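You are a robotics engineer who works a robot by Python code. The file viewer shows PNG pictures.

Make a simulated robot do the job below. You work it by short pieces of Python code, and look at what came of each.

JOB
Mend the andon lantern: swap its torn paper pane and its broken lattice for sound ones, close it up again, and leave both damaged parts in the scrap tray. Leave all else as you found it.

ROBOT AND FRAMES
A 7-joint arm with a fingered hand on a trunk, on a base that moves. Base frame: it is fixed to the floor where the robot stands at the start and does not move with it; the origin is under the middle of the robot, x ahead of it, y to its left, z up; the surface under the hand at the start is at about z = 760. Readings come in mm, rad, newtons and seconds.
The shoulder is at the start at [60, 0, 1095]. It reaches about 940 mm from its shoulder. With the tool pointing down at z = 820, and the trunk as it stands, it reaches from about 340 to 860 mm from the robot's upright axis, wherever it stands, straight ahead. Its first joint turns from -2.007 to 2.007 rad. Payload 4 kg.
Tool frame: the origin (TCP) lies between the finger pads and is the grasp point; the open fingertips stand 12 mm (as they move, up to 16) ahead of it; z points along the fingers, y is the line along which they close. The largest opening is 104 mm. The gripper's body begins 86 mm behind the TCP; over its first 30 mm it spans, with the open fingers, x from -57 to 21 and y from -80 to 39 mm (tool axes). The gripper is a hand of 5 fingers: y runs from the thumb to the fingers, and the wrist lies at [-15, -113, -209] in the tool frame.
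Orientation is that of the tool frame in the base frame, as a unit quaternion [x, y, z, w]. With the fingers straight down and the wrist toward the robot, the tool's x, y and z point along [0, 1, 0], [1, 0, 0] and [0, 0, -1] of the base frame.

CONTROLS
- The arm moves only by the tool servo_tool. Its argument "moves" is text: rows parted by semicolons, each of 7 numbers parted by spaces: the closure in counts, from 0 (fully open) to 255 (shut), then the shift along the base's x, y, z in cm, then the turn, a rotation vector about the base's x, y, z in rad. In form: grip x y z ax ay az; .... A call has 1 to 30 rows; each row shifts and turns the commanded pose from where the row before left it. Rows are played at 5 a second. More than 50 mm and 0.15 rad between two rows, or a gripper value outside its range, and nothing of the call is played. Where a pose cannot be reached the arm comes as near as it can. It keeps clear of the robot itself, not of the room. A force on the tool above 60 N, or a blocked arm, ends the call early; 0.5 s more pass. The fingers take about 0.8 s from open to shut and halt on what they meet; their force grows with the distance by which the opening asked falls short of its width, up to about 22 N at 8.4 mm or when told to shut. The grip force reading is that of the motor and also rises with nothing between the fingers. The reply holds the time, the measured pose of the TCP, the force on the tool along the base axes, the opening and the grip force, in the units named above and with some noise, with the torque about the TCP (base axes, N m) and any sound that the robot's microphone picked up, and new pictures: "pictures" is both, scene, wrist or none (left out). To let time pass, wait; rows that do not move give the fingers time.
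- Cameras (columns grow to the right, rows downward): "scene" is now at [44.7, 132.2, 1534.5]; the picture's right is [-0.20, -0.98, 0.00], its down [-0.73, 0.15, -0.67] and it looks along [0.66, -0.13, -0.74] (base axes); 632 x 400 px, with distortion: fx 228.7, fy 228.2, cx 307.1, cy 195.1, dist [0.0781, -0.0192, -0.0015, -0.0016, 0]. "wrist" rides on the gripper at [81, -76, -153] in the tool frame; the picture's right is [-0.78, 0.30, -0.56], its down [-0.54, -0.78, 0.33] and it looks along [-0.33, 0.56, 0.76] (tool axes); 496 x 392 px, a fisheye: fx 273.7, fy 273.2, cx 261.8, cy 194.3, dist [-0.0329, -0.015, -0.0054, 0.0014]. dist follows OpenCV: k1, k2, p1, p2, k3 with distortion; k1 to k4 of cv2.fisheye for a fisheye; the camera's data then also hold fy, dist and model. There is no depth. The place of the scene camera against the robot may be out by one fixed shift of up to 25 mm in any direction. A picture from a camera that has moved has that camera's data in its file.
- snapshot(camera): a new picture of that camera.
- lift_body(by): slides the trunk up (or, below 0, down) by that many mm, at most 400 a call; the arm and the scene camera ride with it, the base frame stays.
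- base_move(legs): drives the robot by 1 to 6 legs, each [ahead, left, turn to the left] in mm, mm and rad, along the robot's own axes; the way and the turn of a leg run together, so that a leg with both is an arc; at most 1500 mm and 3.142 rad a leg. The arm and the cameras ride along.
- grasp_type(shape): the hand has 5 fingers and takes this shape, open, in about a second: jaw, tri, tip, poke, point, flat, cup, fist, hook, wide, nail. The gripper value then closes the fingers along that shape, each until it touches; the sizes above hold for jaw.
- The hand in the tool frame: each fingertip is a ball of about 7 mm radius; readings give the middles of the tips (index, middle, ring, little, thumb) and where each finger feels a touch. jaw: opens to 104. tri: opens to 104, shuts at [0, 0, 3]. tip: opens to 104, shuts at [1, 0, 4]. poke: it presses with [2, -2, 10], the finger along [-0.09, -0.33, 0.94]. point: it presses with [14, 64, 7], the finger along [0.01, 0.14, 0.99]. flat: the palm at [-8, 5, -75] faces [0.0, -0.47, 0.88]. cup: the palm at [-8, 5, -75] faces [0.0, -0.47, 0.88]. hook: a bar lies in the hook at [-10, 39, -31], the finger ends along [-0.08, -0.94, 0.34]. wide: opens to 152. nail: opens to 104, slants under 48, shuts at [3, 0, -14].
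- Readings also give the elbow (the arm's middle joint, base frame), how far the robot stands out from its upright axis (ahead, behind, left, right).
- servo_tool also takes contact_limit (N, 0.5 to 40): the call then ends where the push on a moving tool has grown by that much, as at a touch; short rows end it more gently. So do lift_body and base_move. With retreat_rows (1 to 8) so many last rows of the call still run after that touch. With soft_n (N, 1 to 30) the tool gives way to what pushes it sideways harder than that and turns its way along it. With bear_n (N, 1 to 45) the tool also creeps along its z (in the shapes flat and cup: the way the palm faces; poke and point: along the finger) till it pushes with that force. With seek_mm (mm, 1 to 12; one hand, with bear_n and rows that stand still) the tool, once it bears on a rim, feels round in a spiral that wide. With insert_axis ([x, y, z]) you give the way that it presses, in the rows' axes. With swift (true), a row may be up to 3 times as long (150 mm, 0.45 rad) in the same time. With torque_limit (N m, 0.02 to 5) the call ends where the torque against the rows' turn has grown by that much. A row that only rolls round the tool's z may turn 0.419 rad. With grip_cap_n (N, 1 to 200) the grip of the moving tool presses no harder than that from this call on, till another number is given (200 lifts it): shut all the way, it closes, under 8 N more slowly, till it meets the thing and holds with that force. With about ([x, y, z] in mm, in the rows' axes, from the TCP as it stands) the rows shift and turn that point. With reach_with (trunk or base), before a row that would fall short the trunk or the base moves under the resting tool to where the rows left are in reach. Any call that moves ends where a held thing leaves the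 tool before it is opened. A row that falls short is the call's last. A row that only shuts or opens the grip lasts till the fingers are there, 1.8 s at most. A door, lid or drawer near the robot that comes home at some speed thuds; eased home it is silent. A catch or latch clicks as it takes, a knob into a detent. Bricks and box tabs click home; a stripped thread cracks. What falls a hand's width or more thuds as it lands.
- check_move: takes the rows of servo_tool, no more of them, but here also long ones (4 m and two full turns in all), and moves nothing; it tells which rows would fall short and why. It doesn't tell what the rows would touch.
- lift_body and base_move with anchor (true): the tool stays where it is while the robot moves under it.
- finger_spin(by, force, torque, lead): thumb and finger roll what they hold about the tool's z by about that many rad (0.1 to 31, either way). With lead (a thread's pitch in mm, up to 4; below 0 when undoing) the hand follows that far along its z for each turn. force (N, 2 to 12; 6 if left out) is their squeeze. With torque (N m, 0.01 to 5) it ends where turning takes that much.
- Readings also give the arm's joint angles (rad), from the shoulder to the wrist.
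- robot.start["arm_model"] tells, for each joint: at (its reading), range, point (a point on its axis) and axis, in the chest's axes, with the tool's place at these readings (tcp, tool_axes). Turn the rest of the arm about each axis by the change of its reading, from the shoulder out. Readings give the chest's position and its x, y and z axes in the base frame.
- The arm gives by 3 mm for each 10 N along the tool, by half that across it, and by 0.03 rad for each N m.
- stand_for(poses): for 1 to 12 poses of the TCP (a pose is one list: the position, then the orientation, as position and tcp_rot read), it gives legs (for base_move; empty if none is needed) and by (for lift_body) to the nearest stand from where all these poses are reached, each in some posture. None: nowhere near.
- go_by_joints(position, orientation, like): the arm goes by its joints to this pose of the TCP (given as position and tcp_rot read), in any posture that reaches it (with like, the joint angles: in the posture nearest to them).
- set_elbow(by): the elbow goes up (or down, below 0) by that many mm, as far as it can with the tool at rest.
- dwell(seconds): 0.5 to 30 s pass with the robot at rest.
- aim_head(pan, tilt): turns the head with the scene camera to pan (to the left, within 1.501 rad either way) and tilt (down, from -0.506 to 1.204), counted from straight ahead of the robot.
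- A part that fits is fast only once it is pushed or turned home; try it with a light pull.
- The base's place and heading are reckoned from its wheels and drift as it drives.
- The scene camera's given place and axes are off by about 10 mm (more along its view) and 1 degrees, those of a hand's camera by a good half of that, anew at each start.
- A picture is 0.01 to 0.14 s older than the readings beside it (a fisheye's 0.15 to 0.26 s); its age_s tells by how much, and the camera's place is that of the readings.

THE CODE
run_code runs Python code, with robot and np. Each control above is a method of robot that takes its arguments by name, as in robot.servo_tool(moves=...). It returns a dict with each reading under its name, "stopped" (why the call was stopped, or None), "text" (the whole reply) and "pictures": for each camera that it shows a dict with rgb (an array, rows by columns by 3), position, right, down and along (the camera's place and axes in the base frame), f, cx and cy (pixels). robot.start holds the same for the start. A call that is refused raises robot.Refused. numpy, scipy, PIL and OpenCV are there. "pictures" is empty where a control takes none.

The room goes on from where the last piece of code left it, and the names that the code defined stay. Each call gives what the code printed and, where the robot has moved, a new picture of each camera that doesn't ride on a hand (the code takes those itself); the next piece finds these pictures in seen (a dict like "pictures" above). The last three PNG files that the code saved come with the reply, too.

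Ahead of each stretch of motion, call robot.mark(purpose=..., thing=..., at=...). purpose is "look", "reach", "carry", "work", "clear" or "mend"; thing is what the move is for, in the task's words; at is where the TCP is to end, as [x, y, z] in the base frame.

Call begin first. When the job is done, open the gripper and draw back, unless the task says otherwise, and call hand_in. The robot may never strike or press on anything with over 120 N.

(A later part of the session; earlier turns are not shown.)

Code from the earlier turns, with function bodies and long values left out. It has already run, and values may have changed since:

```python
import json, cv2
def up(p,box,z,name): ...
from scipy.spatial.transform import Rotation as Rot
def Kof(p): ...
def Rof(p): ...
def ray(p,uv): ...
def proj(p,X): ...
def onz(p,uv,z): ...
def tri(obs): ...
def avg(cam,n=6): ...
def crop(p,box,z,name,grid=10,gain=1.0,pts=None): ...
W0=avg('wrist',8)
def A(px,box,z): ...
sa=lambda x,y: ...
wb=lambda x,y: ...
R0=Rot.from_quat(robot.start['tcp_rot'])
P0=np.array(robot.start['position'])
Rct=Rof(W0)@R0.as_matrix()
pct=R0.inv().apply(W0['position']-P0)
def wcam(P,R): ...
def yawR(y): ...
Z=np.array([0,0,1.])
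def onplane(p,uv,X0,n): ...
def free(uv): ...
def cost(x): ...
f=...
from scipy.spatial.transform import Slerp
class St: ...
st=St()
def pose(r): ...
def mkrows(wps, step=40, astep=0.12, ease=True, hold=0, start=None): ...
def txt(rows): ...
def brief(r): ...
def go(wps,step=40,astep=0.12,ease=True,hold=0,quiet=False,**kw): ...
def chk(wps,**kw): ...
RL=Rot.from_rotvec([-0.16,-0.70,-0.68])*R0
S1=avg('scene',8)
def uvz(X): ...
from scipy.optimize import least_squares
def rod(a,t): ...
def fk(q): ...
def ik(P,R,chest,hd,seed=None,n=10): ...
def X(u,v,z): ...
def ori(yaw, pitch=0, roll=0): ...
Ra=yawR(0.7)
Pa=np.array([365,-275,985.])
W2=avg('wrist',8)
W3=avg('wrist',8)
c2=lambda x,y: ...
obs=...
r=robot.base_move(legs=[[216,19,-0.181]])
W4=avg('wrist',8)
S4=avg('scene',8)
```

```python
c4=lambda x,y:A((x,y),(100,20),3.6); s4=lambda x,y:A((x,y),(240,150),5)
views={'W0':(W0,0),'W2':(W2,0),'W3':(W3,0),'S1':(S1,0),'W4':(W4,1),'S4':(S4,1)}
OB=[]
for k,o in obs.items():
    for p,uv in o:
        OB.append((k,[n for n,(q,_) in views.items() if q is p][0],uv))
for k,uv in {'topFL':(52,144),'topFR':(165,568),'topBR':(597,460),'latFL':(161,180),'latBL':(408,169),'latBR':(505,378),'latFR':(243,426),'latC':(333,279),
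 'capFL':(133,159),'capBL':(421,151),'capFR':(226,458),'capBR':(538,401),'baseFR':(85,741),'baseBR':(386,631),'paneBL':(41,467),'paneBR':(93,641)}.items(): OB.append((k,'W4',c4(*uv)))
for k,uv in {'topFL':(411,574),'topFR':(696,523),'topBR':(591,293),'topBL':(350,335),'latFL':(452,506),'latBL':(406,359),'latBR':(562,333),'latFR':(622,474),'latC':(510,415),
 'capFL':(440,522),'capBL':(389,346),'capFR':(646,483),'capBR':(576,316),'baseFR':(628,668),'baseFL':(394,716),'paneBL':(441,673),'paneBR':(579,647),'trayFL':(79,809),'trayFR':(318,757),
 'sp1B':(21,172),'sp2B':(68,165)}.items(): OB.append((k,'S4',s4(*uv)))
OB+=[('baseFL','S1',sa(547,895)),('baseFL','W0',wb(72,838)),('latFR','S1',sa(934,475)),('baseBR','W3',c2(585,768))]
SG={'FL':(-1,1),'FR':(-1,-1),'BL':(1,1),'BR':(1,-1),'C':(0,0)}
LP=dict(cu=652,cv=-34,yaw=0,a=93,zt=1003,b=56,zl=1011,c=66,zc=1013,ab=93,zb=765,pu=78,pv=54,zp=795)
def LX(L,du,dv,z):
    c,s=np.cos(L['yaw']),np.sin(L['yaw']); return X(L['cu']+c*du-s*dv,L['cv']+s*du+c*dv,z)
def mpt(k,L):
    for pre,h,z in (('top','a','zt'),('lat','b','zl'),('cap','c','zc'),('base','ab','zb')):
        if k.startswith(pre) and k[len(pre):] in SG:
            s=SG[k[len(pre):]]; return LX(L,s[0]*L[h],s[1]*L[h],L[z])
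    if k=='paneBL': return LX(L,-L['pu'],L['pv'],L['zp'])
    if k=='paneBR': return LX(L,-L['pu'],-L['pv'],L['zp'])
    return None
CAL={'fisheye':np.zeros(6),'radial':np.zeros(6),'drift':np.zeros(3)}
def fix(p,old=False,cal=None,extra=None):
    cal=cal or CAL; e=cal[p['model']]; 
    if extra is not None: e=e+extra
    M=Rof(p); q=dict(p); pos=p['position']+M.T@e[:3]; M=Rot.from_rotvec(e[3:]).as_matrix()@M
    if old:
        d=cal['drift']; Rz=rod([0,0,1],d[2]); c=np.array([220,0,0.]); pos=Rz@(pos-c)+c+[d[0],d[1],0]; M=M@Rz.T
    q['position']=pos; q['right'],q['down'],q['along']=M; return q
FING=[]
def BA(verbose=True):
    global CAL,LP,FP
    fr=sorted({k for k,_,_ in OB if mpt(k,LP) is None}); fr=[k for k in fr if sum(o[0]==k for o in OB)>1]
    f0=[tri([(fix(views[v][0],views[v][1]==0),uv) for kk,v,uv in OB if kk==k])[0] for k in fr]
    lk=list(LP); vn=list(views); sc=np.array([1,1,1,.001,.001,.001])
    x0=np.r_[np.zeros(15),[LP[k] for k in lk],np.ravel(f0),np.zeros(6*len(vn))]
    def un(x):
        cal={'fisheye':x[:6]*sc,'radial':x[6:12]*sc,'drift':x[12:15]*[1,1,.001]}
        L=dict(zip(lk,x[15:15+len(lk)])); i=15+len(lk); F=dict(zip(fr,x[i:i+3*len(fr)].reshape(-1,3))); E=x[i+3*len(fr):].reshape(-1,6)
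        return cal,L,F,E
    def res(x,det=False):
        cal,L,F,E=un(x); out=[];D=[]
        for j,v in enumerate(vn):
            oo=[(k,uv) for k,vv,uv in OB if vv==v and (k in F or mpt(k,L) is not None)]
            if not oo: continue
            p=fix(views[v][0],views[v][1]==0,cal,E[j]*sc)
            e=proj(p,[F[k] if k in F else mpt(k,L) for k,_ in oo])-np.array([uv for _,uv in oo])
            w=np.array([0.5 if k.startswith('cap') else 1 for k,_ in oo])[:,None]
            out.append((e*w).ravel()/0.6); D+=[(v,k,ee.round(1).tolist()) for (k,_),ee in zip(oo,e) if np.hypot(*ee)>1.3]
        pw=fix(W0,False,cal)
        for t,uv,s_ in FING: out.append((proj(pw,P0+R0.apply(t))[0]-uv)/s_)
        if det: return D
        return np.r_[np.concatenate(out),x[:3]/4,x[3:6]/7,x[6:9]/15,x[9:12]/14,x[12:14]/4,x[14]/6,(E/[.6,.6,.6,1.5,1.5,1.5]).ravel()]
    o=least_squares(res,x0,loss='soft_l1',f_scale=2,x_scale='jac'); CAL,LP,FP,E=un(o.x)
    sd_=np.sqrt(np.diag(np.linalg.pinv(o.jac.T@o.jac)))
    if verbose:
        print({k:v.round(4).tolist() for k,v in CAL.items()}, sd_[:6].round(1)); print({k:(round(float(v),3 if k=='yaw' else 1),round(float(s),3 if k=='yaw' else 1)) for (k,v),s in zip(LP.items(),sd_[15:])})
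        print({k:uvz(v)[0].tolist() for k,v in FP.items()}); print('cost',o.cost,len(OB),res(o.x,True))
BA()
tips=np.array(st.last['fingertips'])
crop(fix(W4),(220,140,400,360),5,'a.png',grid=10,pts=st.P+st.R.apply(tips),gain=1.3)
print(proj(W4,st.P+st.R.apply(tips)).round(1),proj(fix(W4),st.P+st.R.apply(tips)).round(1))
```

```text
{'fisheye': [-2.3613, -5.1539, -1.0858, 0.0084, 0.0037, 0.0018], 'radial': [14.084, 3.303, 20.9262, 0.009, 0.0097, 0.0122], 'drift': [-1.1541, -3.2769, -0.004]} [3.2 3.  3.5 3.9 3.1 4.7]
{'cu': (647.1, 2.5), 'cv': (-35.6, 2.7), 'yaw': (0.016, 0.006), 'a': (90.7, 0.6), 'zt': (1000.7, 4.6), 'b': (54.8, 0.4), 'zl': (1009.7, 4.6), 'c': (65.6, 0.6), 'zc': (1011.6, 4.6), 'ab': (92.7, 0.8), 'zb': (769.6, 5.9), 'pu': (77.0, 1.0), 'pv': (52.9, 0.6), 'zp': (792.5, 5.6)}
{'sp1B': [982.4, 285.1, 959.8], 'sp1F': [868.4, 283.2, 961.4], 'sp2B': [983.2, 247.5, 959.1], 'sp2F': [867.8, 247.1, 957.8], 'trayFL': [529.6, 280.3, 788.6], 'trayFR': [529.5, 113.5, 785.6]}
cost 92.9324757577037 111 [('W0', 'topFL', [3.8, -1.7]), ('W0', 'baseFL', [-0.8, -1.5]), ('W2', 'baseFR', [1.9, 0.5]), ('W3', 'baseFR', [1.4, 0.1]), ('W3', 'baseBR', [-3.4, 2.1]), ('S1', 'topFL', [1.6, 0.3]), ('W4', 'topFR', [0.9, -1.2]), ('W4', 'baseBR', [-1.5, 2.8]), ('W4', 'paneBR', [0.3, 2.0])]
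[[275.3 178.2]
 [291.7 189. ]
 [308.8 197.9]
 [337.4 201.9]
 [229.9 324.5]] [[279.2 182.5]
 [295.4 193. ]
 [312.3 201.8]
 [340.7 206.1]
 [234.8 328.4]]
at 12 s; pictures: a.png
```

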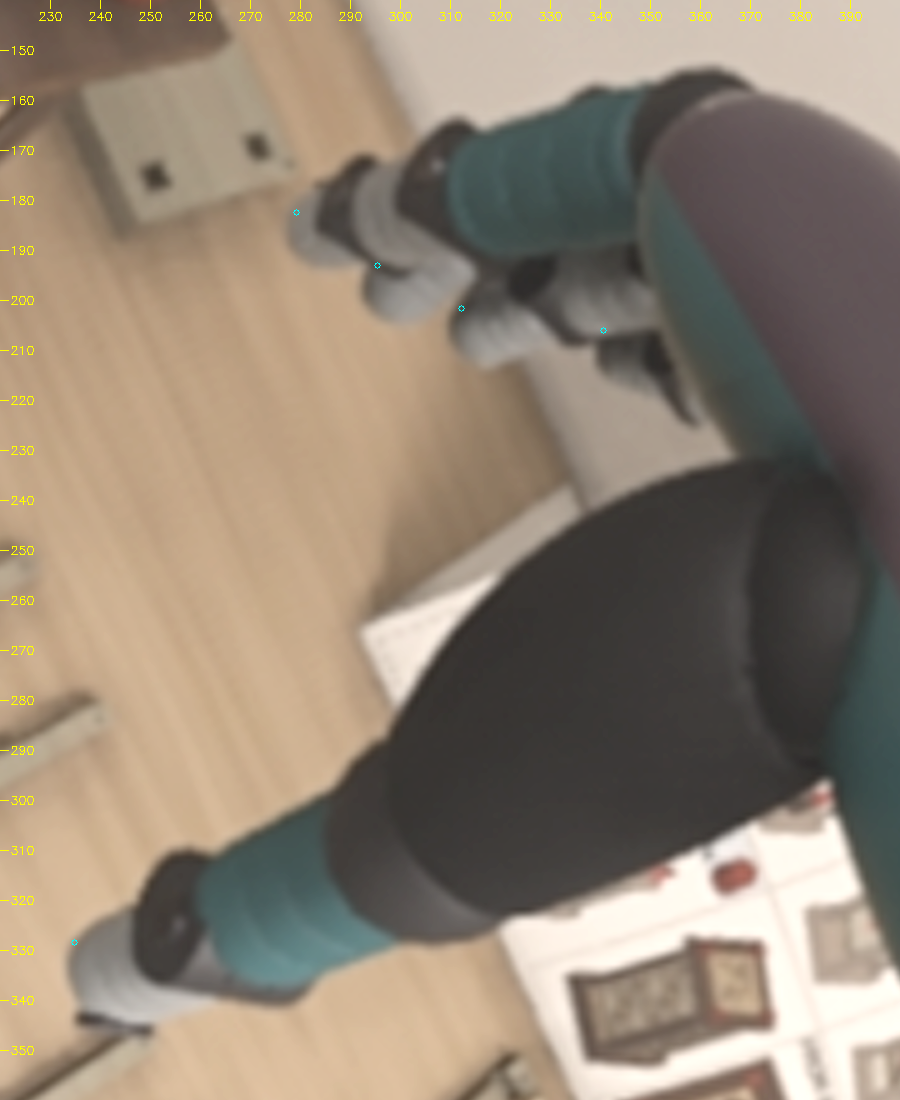

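```python
FING=[(tips[0],(285.3,185.3),1.5),(tips[1],(300.5,196.5),1.5),(tips[2],(318,205.5),1.5),(tips[4],(244.5,333),1.5)]
OB=[o for o in OB if (o[1],o[0]) not in [('W0','topFL'),('W3','baseBR'),('W4','baseBR')]]
BA()
print(proj(fix(W4),st.P+st.R.apply(tips)).round(1))
def model_pts(): return [mpt(a+b,LP) for a in ('top','lat','cap','base') for b in ('FL','FR','BL','BR')]
crop(fix(W4),(105,45,275,175),7,'a.png',grid=10,pts=model_pts(),gain=1.4)
crop(fix(W2,True),(295,20,420,160),7,'b.png',grid=10,pts=model_pts(),gain=1.4)
w=fix(W4)
for z in (766,772): print(z,uvz(onz(w,[c4(133,980),c4(452,835),c4(196,1105),c4(503,945)],z)).tolist())
print(tri([(fix(W2,True),c2(484,1041)),(fix(W3,True),c2(335,1061)),(w,c4(143,978))]))
s=fix(S4); print(uvz(onz(s,[s4(793,671),s4(684,441),s4(880,655),s4(757,428),s4(1028,597),s4(930,450),s4(1098,584),s4(997,439)],770)))
```

```text
{'fisheye': [-7.9111, -7.2575, 0.6478, 0.0088, -0.0018, -0.0046], 'radial': [8.2833, 4.1845, 19.6732, 0.0087, 0.008, 0.0043], 'drift': [-1.7022, -1.7914, -0.0033]} [0.8 1.1 1.8 3.3 2.8 3.8]
{'cu': (648.1, 1.7), 'cv': (-31.0, 1.4), 'yaw': (0.007, 0.005), 'a': (91.1, 0.5), 'zt': (997.4, 1.6), 'b': (55.2, 0.3), 'zl': (1006.2, 1.6), 'c': (66.1, 0.5), 'zc': (1008.1, 1.6), 'ab': (91.8, 0.7), 'zb': (759.6, 2.9), 'pu': (77.0, 0.9), 'pv': (53.2, 0.5), 'zp': (787.8, 2.5)}
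{'sp1B': [986.5, 289.1, 958.7], 'sp1F': [872.3, 288.3, 959.8], 'sp2B': [987.0, 251.3, 957.9], 'sp2F': [871.5, 252.0, 956.0], 'trayFL': [532.5, 288.5, 784.3], 'trayFR': [531.3, 120.6, 780.8]}
cost 52.27819528684649 108 [('W0', 'baseFR', [-1.4, -0.3]), ('S1', 'topFL', [1.5, 0.2]), ('W4', 'topFR', [0.8, -1.6]), ('W4', 'paneBR', [0.0, 2.4])]
[[284.8 184.8]
 [300.9 195.2]
 [317.6 203.8]
 [346.2 208. ]
 [243.1 332.8]]
766 [[530.6, -245.6, 766.0], [735.4, -243.5, 766.0], [531.0, -316.8, 766.0], [735.3, -314.9, 766.0]]
772 [[529.9, -245.3, 772.0], [732.2, -243.2, 772.0], [530.2, -315.6, 772.0], [732.1, -313.8, 772.0]]
(array([ 481. , -341.2,  766.7]), [array([-0.5,  0.3]), array([ 0.5, -0.4]), array([-0.1,  0.2])])
[[ 529.1 -241.1  770. ]
 [ 730.3 -239.6  770. ]
 [ 529.  -310.6  770. ]
 [ 731.  -307.2  770. ]
 [ 551.1 -444.9  770. ]
 [ 683.8 -441.5  770. ]
 [ 551.5 -503.5  770. ]
 [ 683.6 -502.5  770. ]]
at 12 s; pictures: a.png, b.png
```

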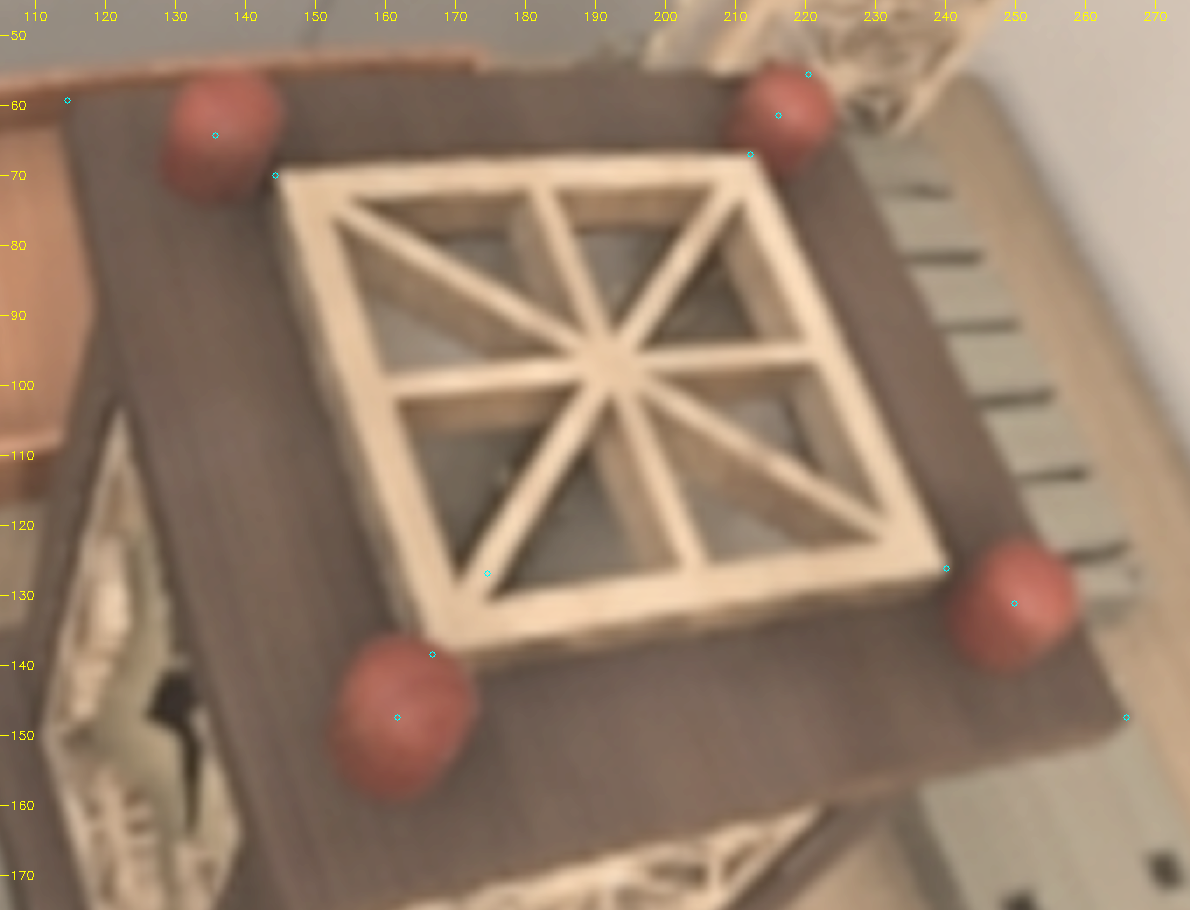

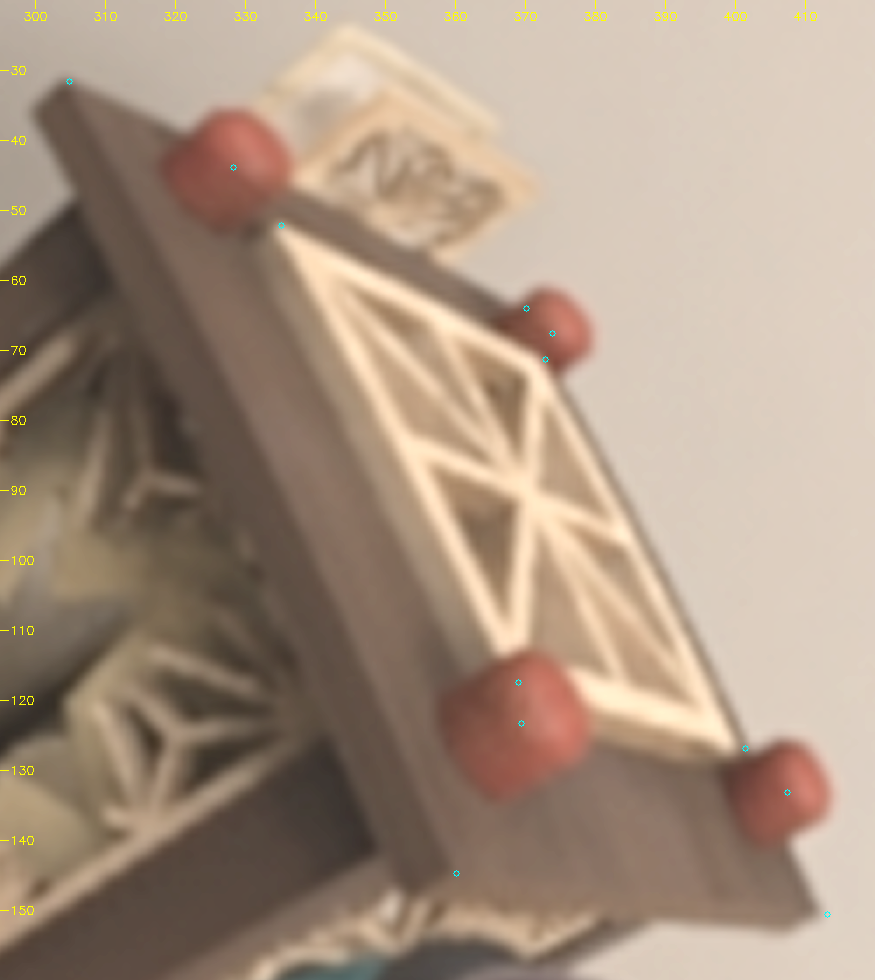

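```python
def G_(w): return int(round(255*(1-w/104.)))
def shape(s):
    r=robot.grasp_type(shape=s); st.g=0; st.last=r; brief(r); return r
cap=mpt('capBR',LP)
robot.mark(purpose='reach',thing='back right red cap',at=list(cap.round()))
shape('tri')
Rg=ori(0.65)
wps=[(cap+[0,0,42],Rg,G_(46))]
r=go(wps)
W5=avg('wrist',6)
crop(fix(W5),(60,60,400,392),3.4,'a.png',grid=20,pts=model_pts()+list(st.P+st.R.apply(r['fingertips'])),gain=1.4)
```

```text
time_s: 13.2 | position: [525.6, -342.1, 1122.8] | tcp_rot: [0.504, 0.863, 0.001, -0.001] | ft_force: [-0.1, -0.1, -0.2] | wrist_torque: [-0.05, 0.01, 0.02] | grip_width: 101.9 | finger_force: 0.1 | fingertips: [[7.6, 58.1, 3.5], [-8.6, 58.5, 4.4], [-24.3, -8.8, -49.8], [-37.1, -10.1, -56.0], [0.8, -59.4, 2.1]] | joint angles: [1.941, 1.182, 1.571, 1.792, -0.649, 1.1, -1.019] | elbow: [108.4, -290.5, 1360.4]
time_s: 16.1 | position: [685.2, -226.4, 1050.4] | tcp_rot: [0.523, 0.852, -0.002, 0.002] | ft_force: [-0.6, 0.2, -0.1] | wrist_torque: [0.0, 0.0, 0.02] | grip_width: 46.6 | finger_force: 0.0 | fingertips: [[9.2, 30.3, 4.3], [-7.7, 30.1, 3.6], [-25.3, -6.4, -55.2], [-36.6, -8.0, -61.2], [-0.1, -31.4, 3.2]] | joint angles: [1.428, 1.103, 1.302, 1.869, -0.815, 0.618, -0.588] | elbow: [266.2, -327.3, 1386.3] | joints allow a turn about the tool's z of: [0.698, -2.793]
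   err [ 0.6 -0.   0.3] [-0.006 -0.001  0.005] stopped: None rows 7
at 16 s; pictures: scene, a.png
```

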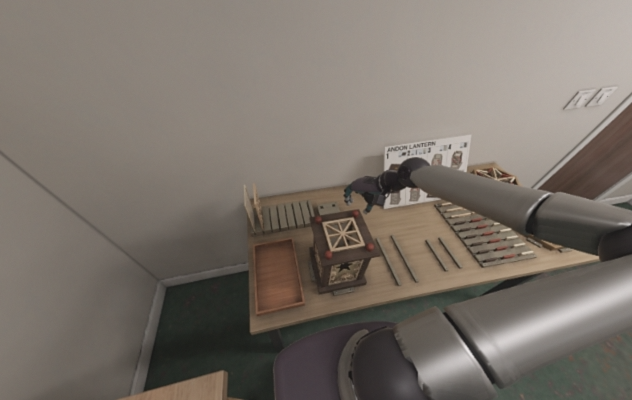

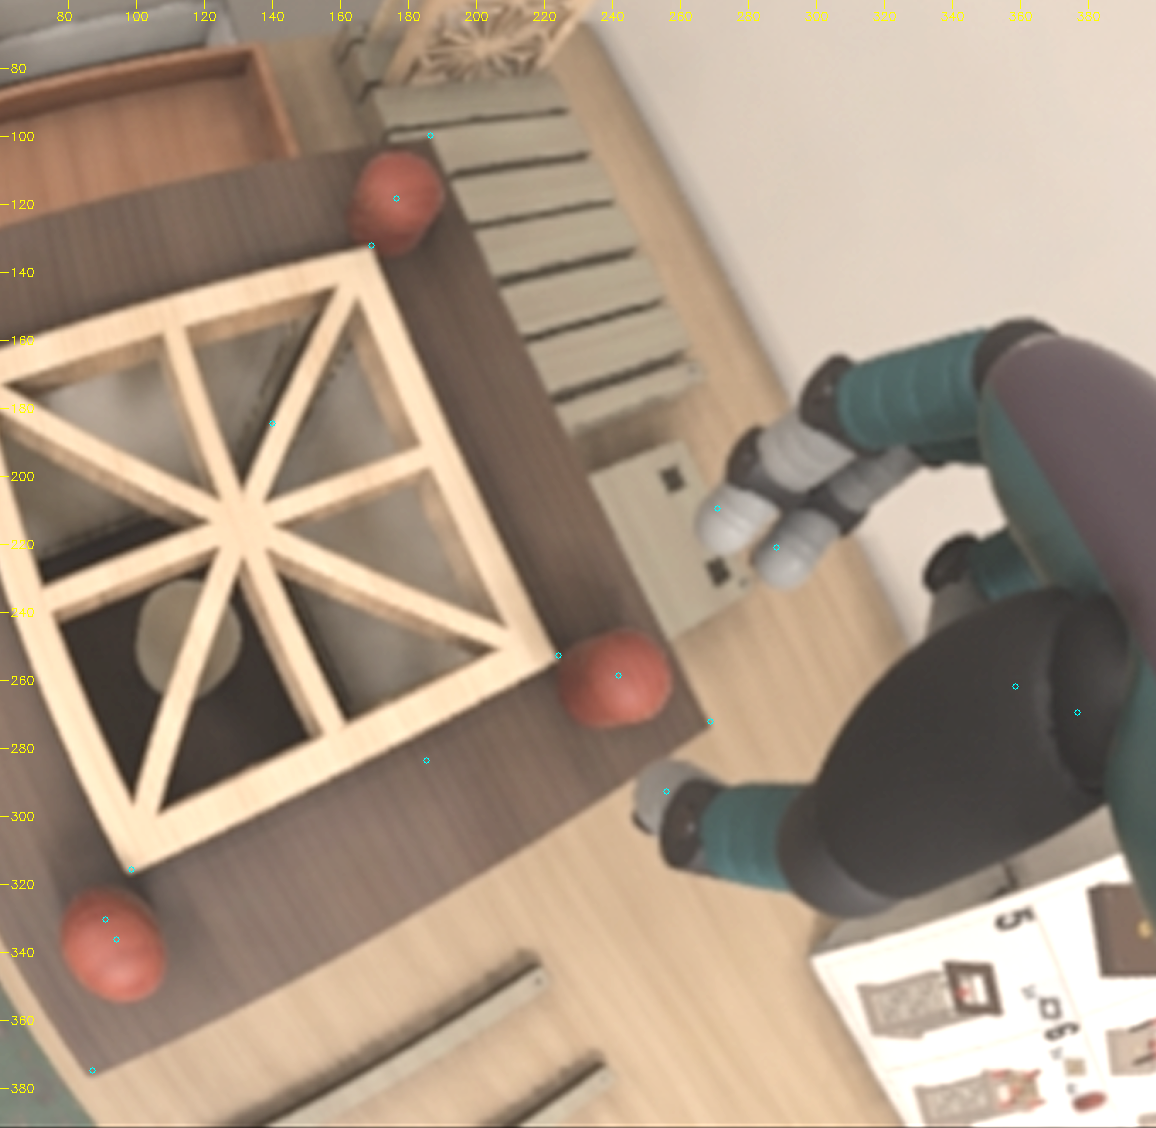

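```python
c5=lambda x,y:A((x,y),(60,60),3.4)
views['W5']=(W5,1)
for k,uv in {'topBL':(430,139),'topBR':(712,726),'topFR':(94,1077),'latBL':(371,246),'latBR':(560,656),'latFR':(131,873),'latC':(241,526),'capBL':(396,203),'capBR':(615,680),'capFR':(113,944)}.items(): OB.append((k,'W5',c5(*uv)))
t5=np.array(r['fingertips'])
FING+=[(t5[0],c5(723,523),1.5),(t5[1],c5(785,555),1.5),(t5[4],c5(670,796),1.5)]
BA()
from scipy.spatial import ConvexHull
from matplotlib.path import Path
def redness(p):
    a=p['rgb'].astype(float); return (a[...,0]-a[...,1])/(a[...,0]+a[...,1]+1e-6)
def redblob(p,uv,rad=30,thr=0.19):
    z=4; x0,y0=int(uv[0]-rad),int(uv[1]-rad)
    a=cv2.warpAffine(redness(p).astype(np.float32),np.array([[z,0,-x0*z],[0,z,-y0*z]],float),(2*rad*z,2*rad*z),flags=cv2.INTER_CUBIC)
    m=(cv2.GaussianBlur(a,(0,0),2)>thr).astype(np.uint8); cs,_=cv2.findContours(m,cv2.RETR_EXTERNAL,cv2.CHAIN_APPROX_NONE)
    cs=[c for c in cs if cv2.contourArea(c)>400]
    c=max(cs,key=lambda c:cv2.pointPolygonTest(c,(rad*z,rad*z),True))
    return c.reshape(-1,2)/z+[x0,y0]
def cappts(b,r=10.5,h1=16,h2=23,r2=5):
    a=np.linspace(0,2*np.pi,36,endpoint=False); ring=np.c_[np.cos(a),np.sin(a),0*a]
    return np.vstack([b+ring*r,b+ring*r+Z*h1,b+ring*(r*0.4+r2*.6+.7)+Z*(h1*.3+h2*.7),b+ring*r2+Z*h2])
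DIRS=np.array([[np.cos(a),np.sin(a)] for a in np.linspace(0,2*np.pi,24,endpoint=False)])
def supp(uv): return (uv@DIRS.T).max(0)
dat=[]
for v,ks in (('W5',('BL','BR','FR')),('W4',('FL','FR','BR','BL')),('W2',('FL','FR','BR')),('W0',('FL','BL'))):
    p=fix(views[v][0],views[v][1]==0)
    for k in ks: dat.append((v,k,p,supp(redblob(p,proj(p,mpt('cap'+k,LP))[0]))))
def f(x):
    L=dict(LP,cu=x[0],cv=x[1],yaw=x[2],c=x[3],zc=x[4])
    return np.concatenate([supp(proj(p,cappts(mpt('cap'+k,L),*x[5:9])))-s for v,k,p,s in dat])
o=least_squares(f,[LP['cu'],LP['cv'],LP['yaw'],66,997,10.5,16,23,5],loss='soft_l1');print(o.x.round(3),np.std(o.fun)); CAPS=o.x[5:9]
```

```text
{'fisheye': [-8.2205, -7.3686, 0.8481, 0.0082, -0.0021, -0.0048], 'radial': [8.7171, 4.7215, 20.096, 0.0082, 0.0082, 0.0044], 'drift': [-1.8671, -2.3188, -0.0031]} [0.6 0.8 1.6 2.6 2.2 3. ]
{'cu': (647.6, 1.2), 'cv': (-31.2, 0.9), 'yaw': (0.007, 0.004), 'a': (91.0, 0.4), 'zt': (997.8, 1.4), 'b': (55.1, 0.3), 'zl': (1006.6, 1.4), 'c': (65.9, 0.4), 'zc': (1008.3, 1.5), 'ab': (91.6, 0.6), 'zb': (760.4, 2.5), 'pu': (76.8, 0.9), 'pv': (53.1, 0.5), 'zp': (788.5, 2.2)}
{'sp1B': [985.3, 288.5, 959.6], 'sp1F': [871.4, 287.7, 960.6], 'sp2B': [985.9, 250.8, 958.7], 'sp2F': [870.7, 251.4, 956.8], 'trayFL': [532.1, 287.8, 785.2], 'trayFR': [531.0, 120.2, 781.6]}
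cost 58.88558213424555 118 [('W0', 'baseFR', [-1.5, -0.3]), ('S1', 'topFL', [1.5, 0.2]), ('W4', 'topFR', [0.8, -1.4]), ('W4', 'paneBR', [0.0, 2.4])]
Traceback (most recent call last):
  File "code18", line 9, in <module>
    from matplotlib.path import Path
ModuleNotFoundError: No module named 'matplotlib'
at 16 s; pictures: none, as the robot has not moved
```

```python
def redness(p):
    a=p['rgb'].astype(float); return (a[...,0]-a[...,1])/(a[...,0]+a[...,1]+1e-6)
def redblob(p,uv,rad=30,thr=0.19):
    z=4; x0,y0=int(uv[0]-rad),int(uv[1]-rad)
    a=cv2.warpAffine(redness(p).astype(np.float32),np.array([[z,0,-x0*z],[0,z,-y0*z]],float),(2*rad*z,2*rad*z),flags=cv2.INTER_CUBIC)
    m=(cv2.GaussianBlur(a,(0,0),2)>thr).astype(np.uint8); cs,_=cv2.findContours(m,cv2.RETR_EXTERNAL,cv2.CHAIN_APPROX_NONE)
    cs=[c for c in cs if cv2.contourArea(c)>400]
    c=max(cs,key=lambda c:cv2.pointPolygonTest(c,(rad*z,rad*z),True))
    return c.reshape(-1,2)/z+[x0,y0]
def cappts(b,r=10.5,h1=16,h2=23,r2=5):
    a=np.linspace(0,2*np.pi,36,endpoint=False); ring=np.c_[np.cos(a),np.sin(a),0*a]
    return np.vstack([b+ring*r,b+ring*r+Z*h1,b+ring*(r*0.4+r2*.6+.7)+Z*(h1*.3+h2*.7),b+ring*r2+Z*h2])
DIRS=np.array([[np.cos(a),np.sin(a)] for a in np.linspace(0,2*np.pi,24,endpoint=False)])
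def supp(uv): return (uv@DIRS.T).max(0)
dat=[]
for v,ks in (('W5',('BL','BR','FR')),('W4',('FL','FR','BR','BL')),('W2',('FL','FR','BR')),('W0',('FL','BL'))):
    p=fix(views[v][0],views[v][1]==0)
    for k in ks: dat.append((v,k,p,supp(redblob(p,proj(p,mpt('cap'+k,LP))[0]))))
def f(x):
    L=dict(LP,cu=x[0],cv=x[1],yaw=x[2],c=x[3],zc=x[4])
    return np.concatenate([supp(proj(p,cappts(mpt('cap'+k,L),*x[5:9])))-s for v,k,p,s in dat])
o=least_squares(f,[LP['cu'],LP['cv'],LP['yaw'],66,997,10.5,16,23,5],loss='soft_l1');print(o.x.round(3),np.std(o.fun)); CAPS=o.x[5:9]
print(redness(W5)[260,225:262].round(2))
```

```text
[ 6.47310e+02 -3.11200e+01  2.00000e-03  6.58300e+01  9.98431e+02
  9.96000e+00  1.86910e+01  1.56610e+01  1.05730e+01] 0.7668121471284389
[0.22 0.25 0.26 0.26 0.26 0.27 0.27 0.28 0.29 0.29 0.29 0.29 0.3  0.29
 0.28 0.27 0.28 0.28 0.28 0.28 0.29 0.3  0.3  0.3  0.3  0.31 0.31 0.31
 0.31 0.32 0.28 0.25 0.2  0.17 0.14 0.12 0.12]
at 16 s; pictures: none, as the robot has not moved
```

```python
def capP(k): 
    P=mpt('cap'+k,LP).copy(); P[2]=1011.5; return P
def touch(r): return [l for l in r['text'].split('\n') if 'touch' in l.lower()]
Pg=capP('BR')-Rg.apply([0.4,0,0])
r=go([(Pg,Rg,G_(40))],step=20,contact_limit=6)
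r=go([(None,None,255)],hold=2,grip_cap_n=15)
print(r.keys())
w=avg('wrist',3); crop(fix(w),(190,160,350,320),6,'a.png',grid=20,gain=1.4)
```

```text
time_s: 18.1 | position: [684.7, -225.5, 1012.5] | tcp_rot: [0.523, 0.852, 0.0, 0.003] | ft_force: [-0.5, 0.3, 4.5] | wrist_torque: [0.01, -0.07, 0.04] | grip_width: 40.0 | finger_force: 0.0 | fingertips: [[7.4, 25.1, 4.0], [-9.9, 26.9, 4.0], [-25.3, -6.4, -55.2], [-35.8, -8.8, -61.8], [0.4, -27.0, 3.6]] | touch: [[12.9, 27.2, 11.8], [-4.8, 25.7, 11.9], -, -, [4.3, -31.3, 12.1]] | joint angles: [1.389, 1.15, 1.211, 1.874, -0.862, 0.536, -0.595] | elbow: [274.9, -332.8, 1372.3] | joints allow a turn about the tool's z of: [4.538, -2.793]
   err [0.5 1.2 1. ] [-0.003 -0.005  0.005] stopped: None rows 3
time_s: 19.3 | position: [684.4, -227.5, 1011.8] | tcp_rot: [0.523, 0.852, -0.002, 0.002] | ft_force: [-1.1, -0.9, 7.1] | mean force: [-0.64, 0.06, 4.88] | wrist_torque: [-0.03, 0.15, -0.01] | grip_width: 17.7 | finger_force: 0.1 | fingertips: [[9.2, 17.3, 4.5], [-7.8, 12.5, 5.4], [-25.3, -6.4, -55.2], [-35.8, -8.8, -61.8], [0.1, -20.6, 4.0]] | touch: [-, [-7.9, 10.2, 8.3], -, -, [3.6, -25.4, 13.1]] | joint angles: [1.388, 1.147, 1.211, 1.873, -0.86, 0.543, -0.593] | elbow: [277.4, -333.0, 1372.9] | joints allow a turn about the tool's z of: [4.538, -2.793]
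   err [ 0.2 -0.8  0.3] [-0.006 -0.001  0.005] stopped: None rows 3
dict_keys(['stopped', 'text', 'time_s', 'position', 'tcp_rot', 'ft_force', 'mean force', 'wrist_torque', 'grip_width', 'finger_force', 'shape', 'fingertips', 'touch', 'joint angles', 'elbow', "joints allow a turn about the tool's z of", 'trunk travel left (down, up)', 'robot x, y, heading', 'stands out', 'chest position', 'chest axes', 'head pan, tilt', 'pictures'])
at 19 s; pictures: scene, a.png
```

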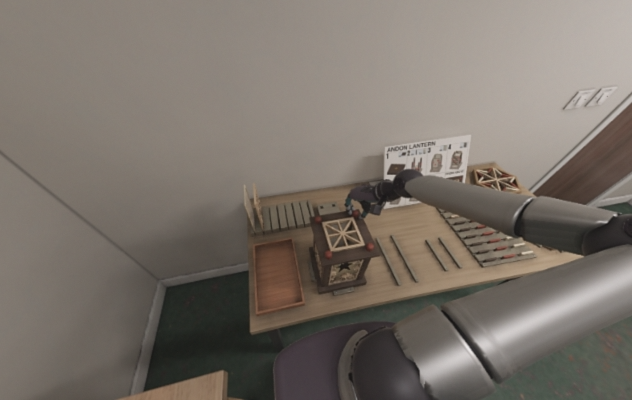

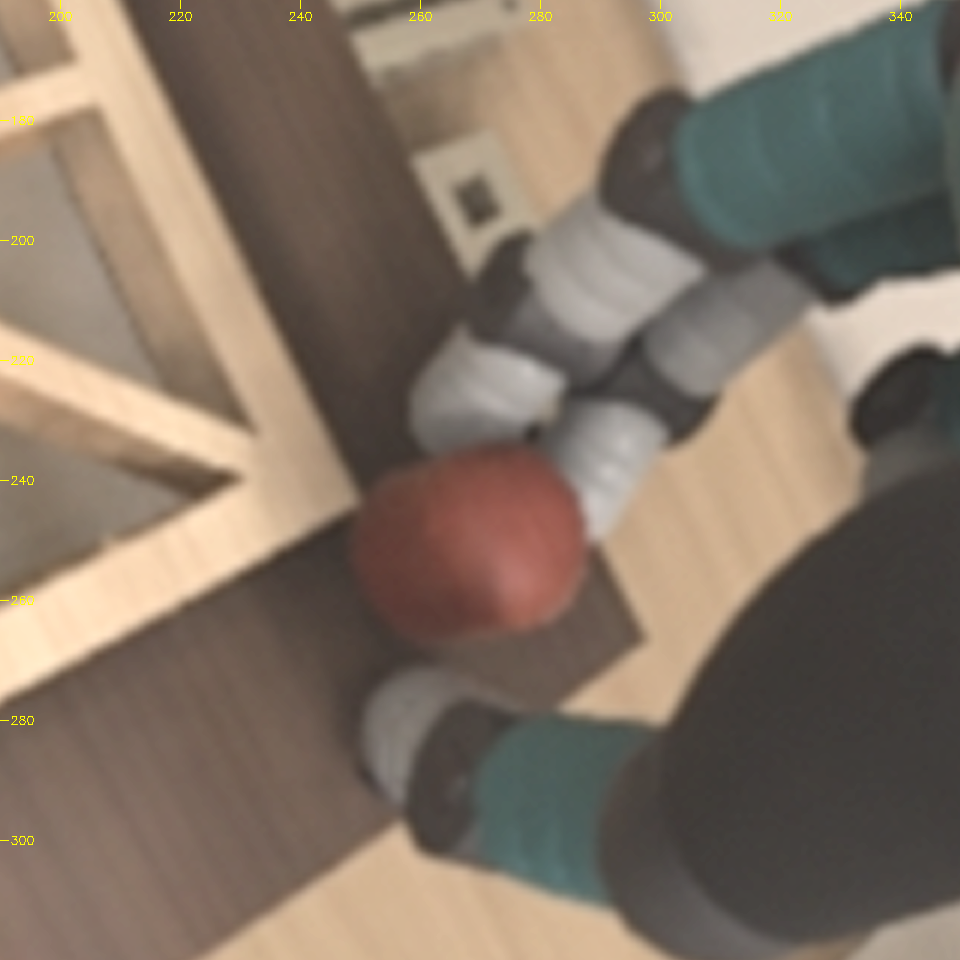

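```python
r=go([(st.P+[0,0,3],None,255)],hold=3)
w=avg('wrist',3); crop(fix(w),(190,160,350,320),6,'a.png',grid=20,gain=1.4)
```

```text
time_s: 20.7 | position: [684.3, -228.0, 1012.1] | tcp_rot: [0.523, 0.852, -0.002, 0.003] | ft_force: [0.5, 0.4, 0.3] | mean force: [-0.05, -0.72, 0.19] | wrist_torque: [-0.01, -0.06, 0.01] | grip_width: 11.4 | finger_force: 15.0 | fingertips: [[9.2, 17.3, 4.5], [-9.2, 8.6, 3.3], [-24.8, -6.9, -61.9], [-36.1, -7.9, -67.4], [-1.4, -12.3, 3.6]] | touch: [[7.3, 13.4, 3.6], [-4.8, 7.6, 3.4], -, -, [1.2, -7.8, 1.8]] | joint angles: [1.393, 1.148, 1.215, 1.874, -0.859, 0.543, -0.599] | elbow: [276.0, -335.7, 1372.3] | joints allow a turn about the tool's z of: [4.538, -2.793]
   err [ 0.1 -1.3 -2.4] [-0.007 -0.003  0.005] stopped: None rows 4
at 21 s; pictures: scene, a.png
```

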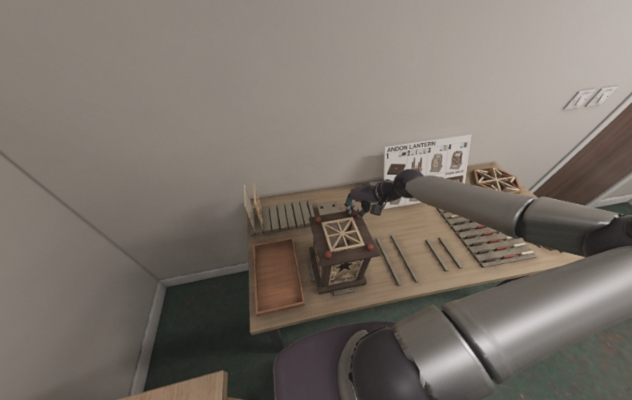

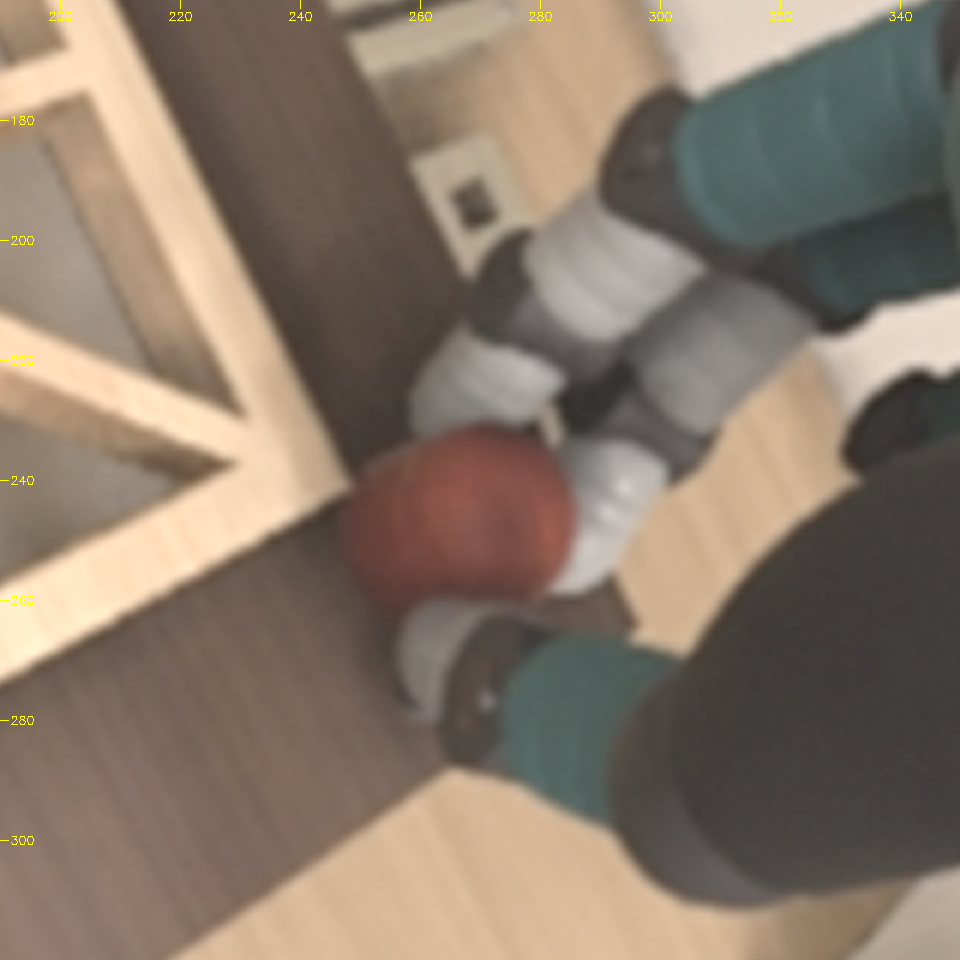

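```python
def circ(t):
    t=np.array(t)[:,:2]; A_=2*(t[1:]-t[0]); b=(t[1:]**2).sum(1)-(t[0]**2).sum(); c=np.linalg.lstsq(A_,b,rcond=None)[0]; return c,np.linalg.norm(t[0]-c)
print(r['touch'])
def tch(r): return [t for t in r.get('touch',[]) if t is not None and not isinstance(t,str)] if not isinstance(r.get('touch'),str) else [eval(x) for x in __import__('re').findall(r'\[[^\[\]]+\]',r['touch'])]
print(circ(tch(r)),circ(np.array(r['fingertips'])[[0,1,4]]))
ps=[robot.snapshot(camera='wrist') for i in range(5)]
print([p['pictures']['wrist']['position'].tolist() for p in ps], ps[0].keys())
REC={'BR':dict(r=r,cmd=(st.P.copy(),st.R),w=w)}
robot.mark(purpose='work',thing='back right red cap: pull off',at=list((st.P+[0,0,28]).round()))
r=go([(st.P+[0,0,28],None,255)],step=7,contact_limit=14)
w=avg('wrist',3); W6=w; crop(fix(w),(190,160,350,320),6,'a.png',grid=20,gain=1.4)
```

```text
[[7.3, 13.4, 3.6], [-4.8, 7.6, 3.4], None, None, [1.2, -7.8, 1.8]]
(array([5.05144705, 2.56939495]), np.float64(11.06155486614984)) (array([5.15323372, 2.05120684]), np.float64(15.776628602357965))
[[580.1, -189.0, 1164.9], [580.1, -189.0, 1164.9], [580.1, -189.0, 1164.9], [580.1, -189.0, 1164.9], [580.1, -189.0, 1164.9]] dict_keys(['stopped', 'text', 'taken', 'pictures'])
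time_s: 22.4 | position: [685.4, -228.0, 1040.4] | tcp_rot: [0.526, 0.851, -0.002, 0.001] | ft_force: [0.3, 0.3, 0.6] | wrist_torque: [0.0, 0.02, 0.0] | grip_width: 10.6 | finger_force: 15.3 | fingertips: [[9.9, 18.7, 3.5], [-9.3, 8.5, 4.0], [-24.7, -4.2, -65.5], [-36.4, -6.0, -70.7], [0.1, -10.0, 2.7]] | touch: [[8.1, 14.3, 3.5], [-4.9, 6.4, 3.2], -, -, [1.7, -6.9, 1.5]] | joint angles: [1.417, 1.103, 1.272, 1.873, -0.812, 0.59, -0.593] | elbow: [269.2, -327.5, 1387.5] | joints allow a turn about the tool's z of: [4.538, -2.793] | heard: pop
   err [ 1.2 -1.3 -2.1] [-0.004  0.    -0.001] stopped: None rows 5
at 22 s; pictures: scene, a.png
```

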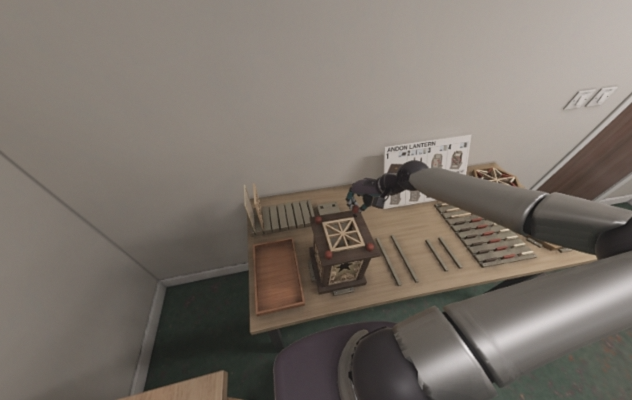

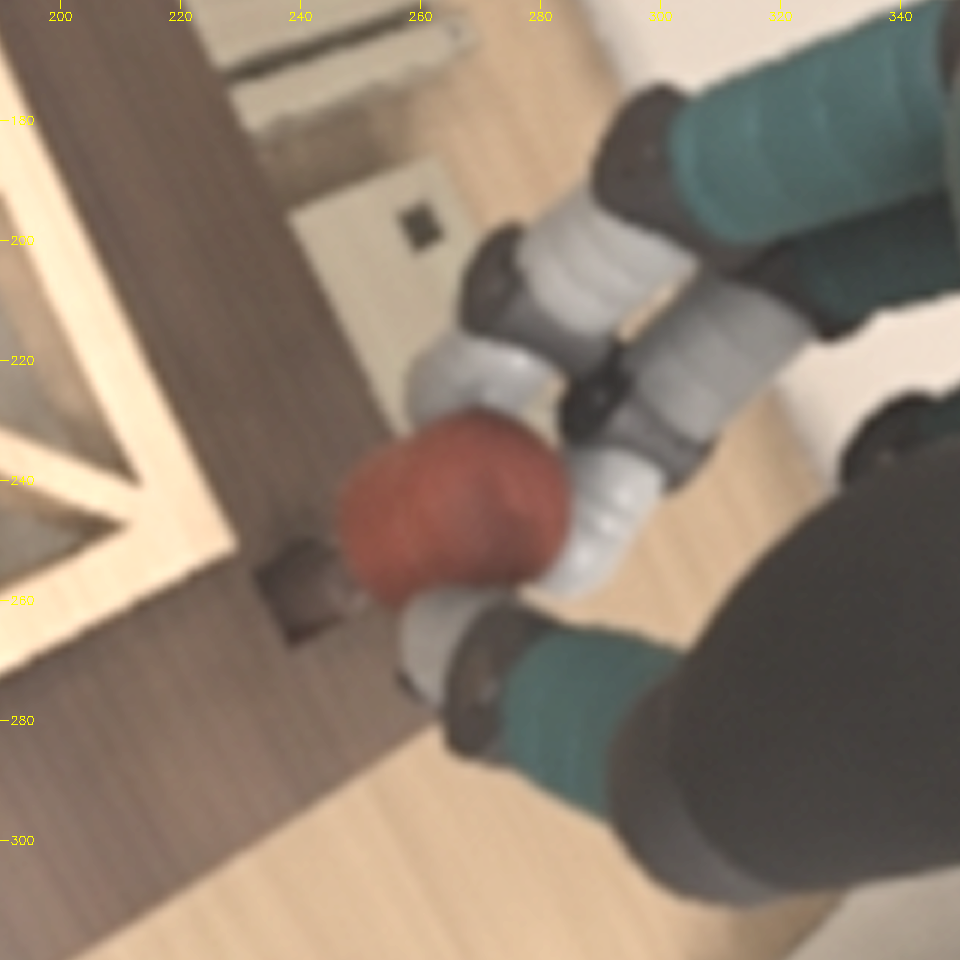

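```python
print(circ(tch(r)))
def toolpose_from(p):
    R=Rot.from_matrix(Rof(p).T@Rct); return p['position']-R.apply(pct),R
def fitcap(p,b0,zfix=True,shape=(10.3,16,21,4),use=None):
    s=supp(redblob(p,proj(p,b0+Z*10)[0],rad=36))
    use=np.ones(24,bool) if use is None else use
    f=lambda x:(supp(proj(p,cappts(np.r_[x[:2],b0[2] if zfix else x[2]],*shape)))-s)[use]
    o=least_squares(f,b0,loss='soft_l1',f_scale=0.5); return o.x,np.round(o.fun,1)
for nm,w_,r_ in (('seated',REC['BR']['w'],REC['BR']['r']),('lifted',W6,r)):
    P,R=toolpose_from(w_); c=circ(tch(r_))[0]; b=P+R.apply([c[0],c[1],11.5])
    x,e=fitcap(fix(w_),b); print(nm,P.round(1),'felt',b.round(1),'seen',x.round(1),R.inv().apply(x-b).round(1),e)
    print('   lattice corner',onz(fix(w_),[A((350,487) if nm=='seated' else (237,546),(190,160),6)],1006.6),mpt('latBR',LP))
print(mpt('capBR',LP))
```

```text
(array([5.80766975, 3.42598649]), np.float64(11.1130080434446))
seated [ 685.5 -227.1 1012. ] felt [ 685.5 -221.5 1000.5] seen [ 685.4 -221.7 1000.5] [-0.2 -0.2  0. ] [-0.3  0.1  0.2  0.5  0.7  0.6  1.5  0.5  0.   0.  -0.2 -0.5  0.  -0.3
  0.2  0.4  1.   0.6  1.1  1.   0.1 -0.  -0.3 -0.4]
   lattice corner [[ 677.47098488 -210.33771639 1006.6       ]] [ 675.30419433 -213.80210786 1006.63419725]
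lifted [ 684.7 -227.3 1041.2] felt [ 685.1 -220.6 1029.7] seen [ 684.6 -220.5 1029.7] [ 0.4 -0.4 -0. ] [-0.5 -0.3  0.2  0.7  1.3  1.7  0.7  0.  -0.4 -0.4 -0.4 -0.2 -0.2 -0.2
  0.2  0.6  0.9  0.1  0.3  0.4  0.2 -0.6 -1.3 -1.1]
   lattice corner [[ 675.93368306 -212.64907411 1006.6       ]] [ 675.30419433 -213.80210786 1006.63419725]
[ 683.99491521 -226.2969756  1008.31602605]
at 22 s; pictures: none, as the robot has not moved
```

```python
def sync(a=0.7):
    P,R=pose(st.last); st.P=st.P+(P-st.P)*a; st.R=Rot.from_rotvec((R*st.R.inv()).as_rotvec()*0.3)*st.R
sync()
PARK={'BR':(X(785,-235,774),ori(0.65)),'FL':(X(785,-280,774),ori(0.65)),'BL':(X(785,-325,774),ori(0.1)),'FR':(X(785,-370,774),ori(0.0))}
P,R=PARK['BR']
robot.mark(purpose='carry',thing='back right red cap, to the table',at=list(P.round()))
wps=[(X(738,-165,1038),R,255),(X(778,-228,935),R,255),(P+Z*12,R,255)]
r=go(wps)
r=go([(P-Z*6,R,255)],step=4,contact_limit=2.5)
w=avg('wrist',3); crop(fix(w),(130,120,400,392),4,'a.png',grid=20,gain=1.2)
```

```text
time_s: 25.1 | position: [725.1, -372.3, 784.9] | tcp_rot: [0.526, 0.851, -0.002, 0.001] | ft_force: [0.3, 0.4, -0.2] | wrist_torque: [0.02, 0.02, 0.05] | grip_width: 10.6 | finger_force: 15.2 | fingertips: [[7.8, 17.7, 3.9], [-9.3, 8.5, 4.0], [-24.7, -4.2, -65.5], [-36.4, -6.0, -70.7], [-1.5, -10.2, 2.3]] | touch: [[6.8, 14.0, 4.9], [-5.9, 6.6, 3.4], -, -, [1.1, -5.8, 2.2]] | joint angles: [1.237, 1.768, 1.131, 1.119, -0.895, 0.693, -1.166] | elbow: [327.4, -355.7, 1156.8] | joints allow a turn about the tool's z of: [3.665, -1.047]
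   err [-3.3  3.1 -1.1] [-0.004  0.    -0.001] stopped: None rows 10
time_s: 26.9 | position: [728.1, -373.2, 771.7] | tcp_rot: [0.526, 0.851, -0.002, 0.001] | ft_force: [0.0, 0.7, 0.3] | wrist_torque: [0.0, 0.02, -0.01] | grip_width: 10.6 | finger_force: 14.7 | fingertips: [[8.2, 18.9, 4.1], [-9.3, 8.5, 4.0], [-24.7, -4.2, -65.5], [-36.4, -6.0, -70.7], [0.0, -10.5, 1.4]] | touch: [[6.7, 13.7, 4.0], [-4.3, 6.6, 3.5], -, -, [1.0, -6.5, 2.0]] | joint angles: [1.216, 1.796, 1.133, 1.077, -0.888, 0.691, -1.192] | elbow: [337.0, -350.0, 1144.9] | joints allow a turn about the tool's z of: [3.491, -1.047] | stopped in row 6: the force on the tool changed by as much as was asked; the commanded pose now lies on the row's line, as far along as the tool got
   err [-0.3  2.2  3.7] [-0.004  0.    -0.001] stopped: stopped in row 6: the force on the tool changed by as much as was asked; the commanded pose now lies on the row's line, as far along as the tool got rows 6
at 27 s; pictures: scene, a.png
```

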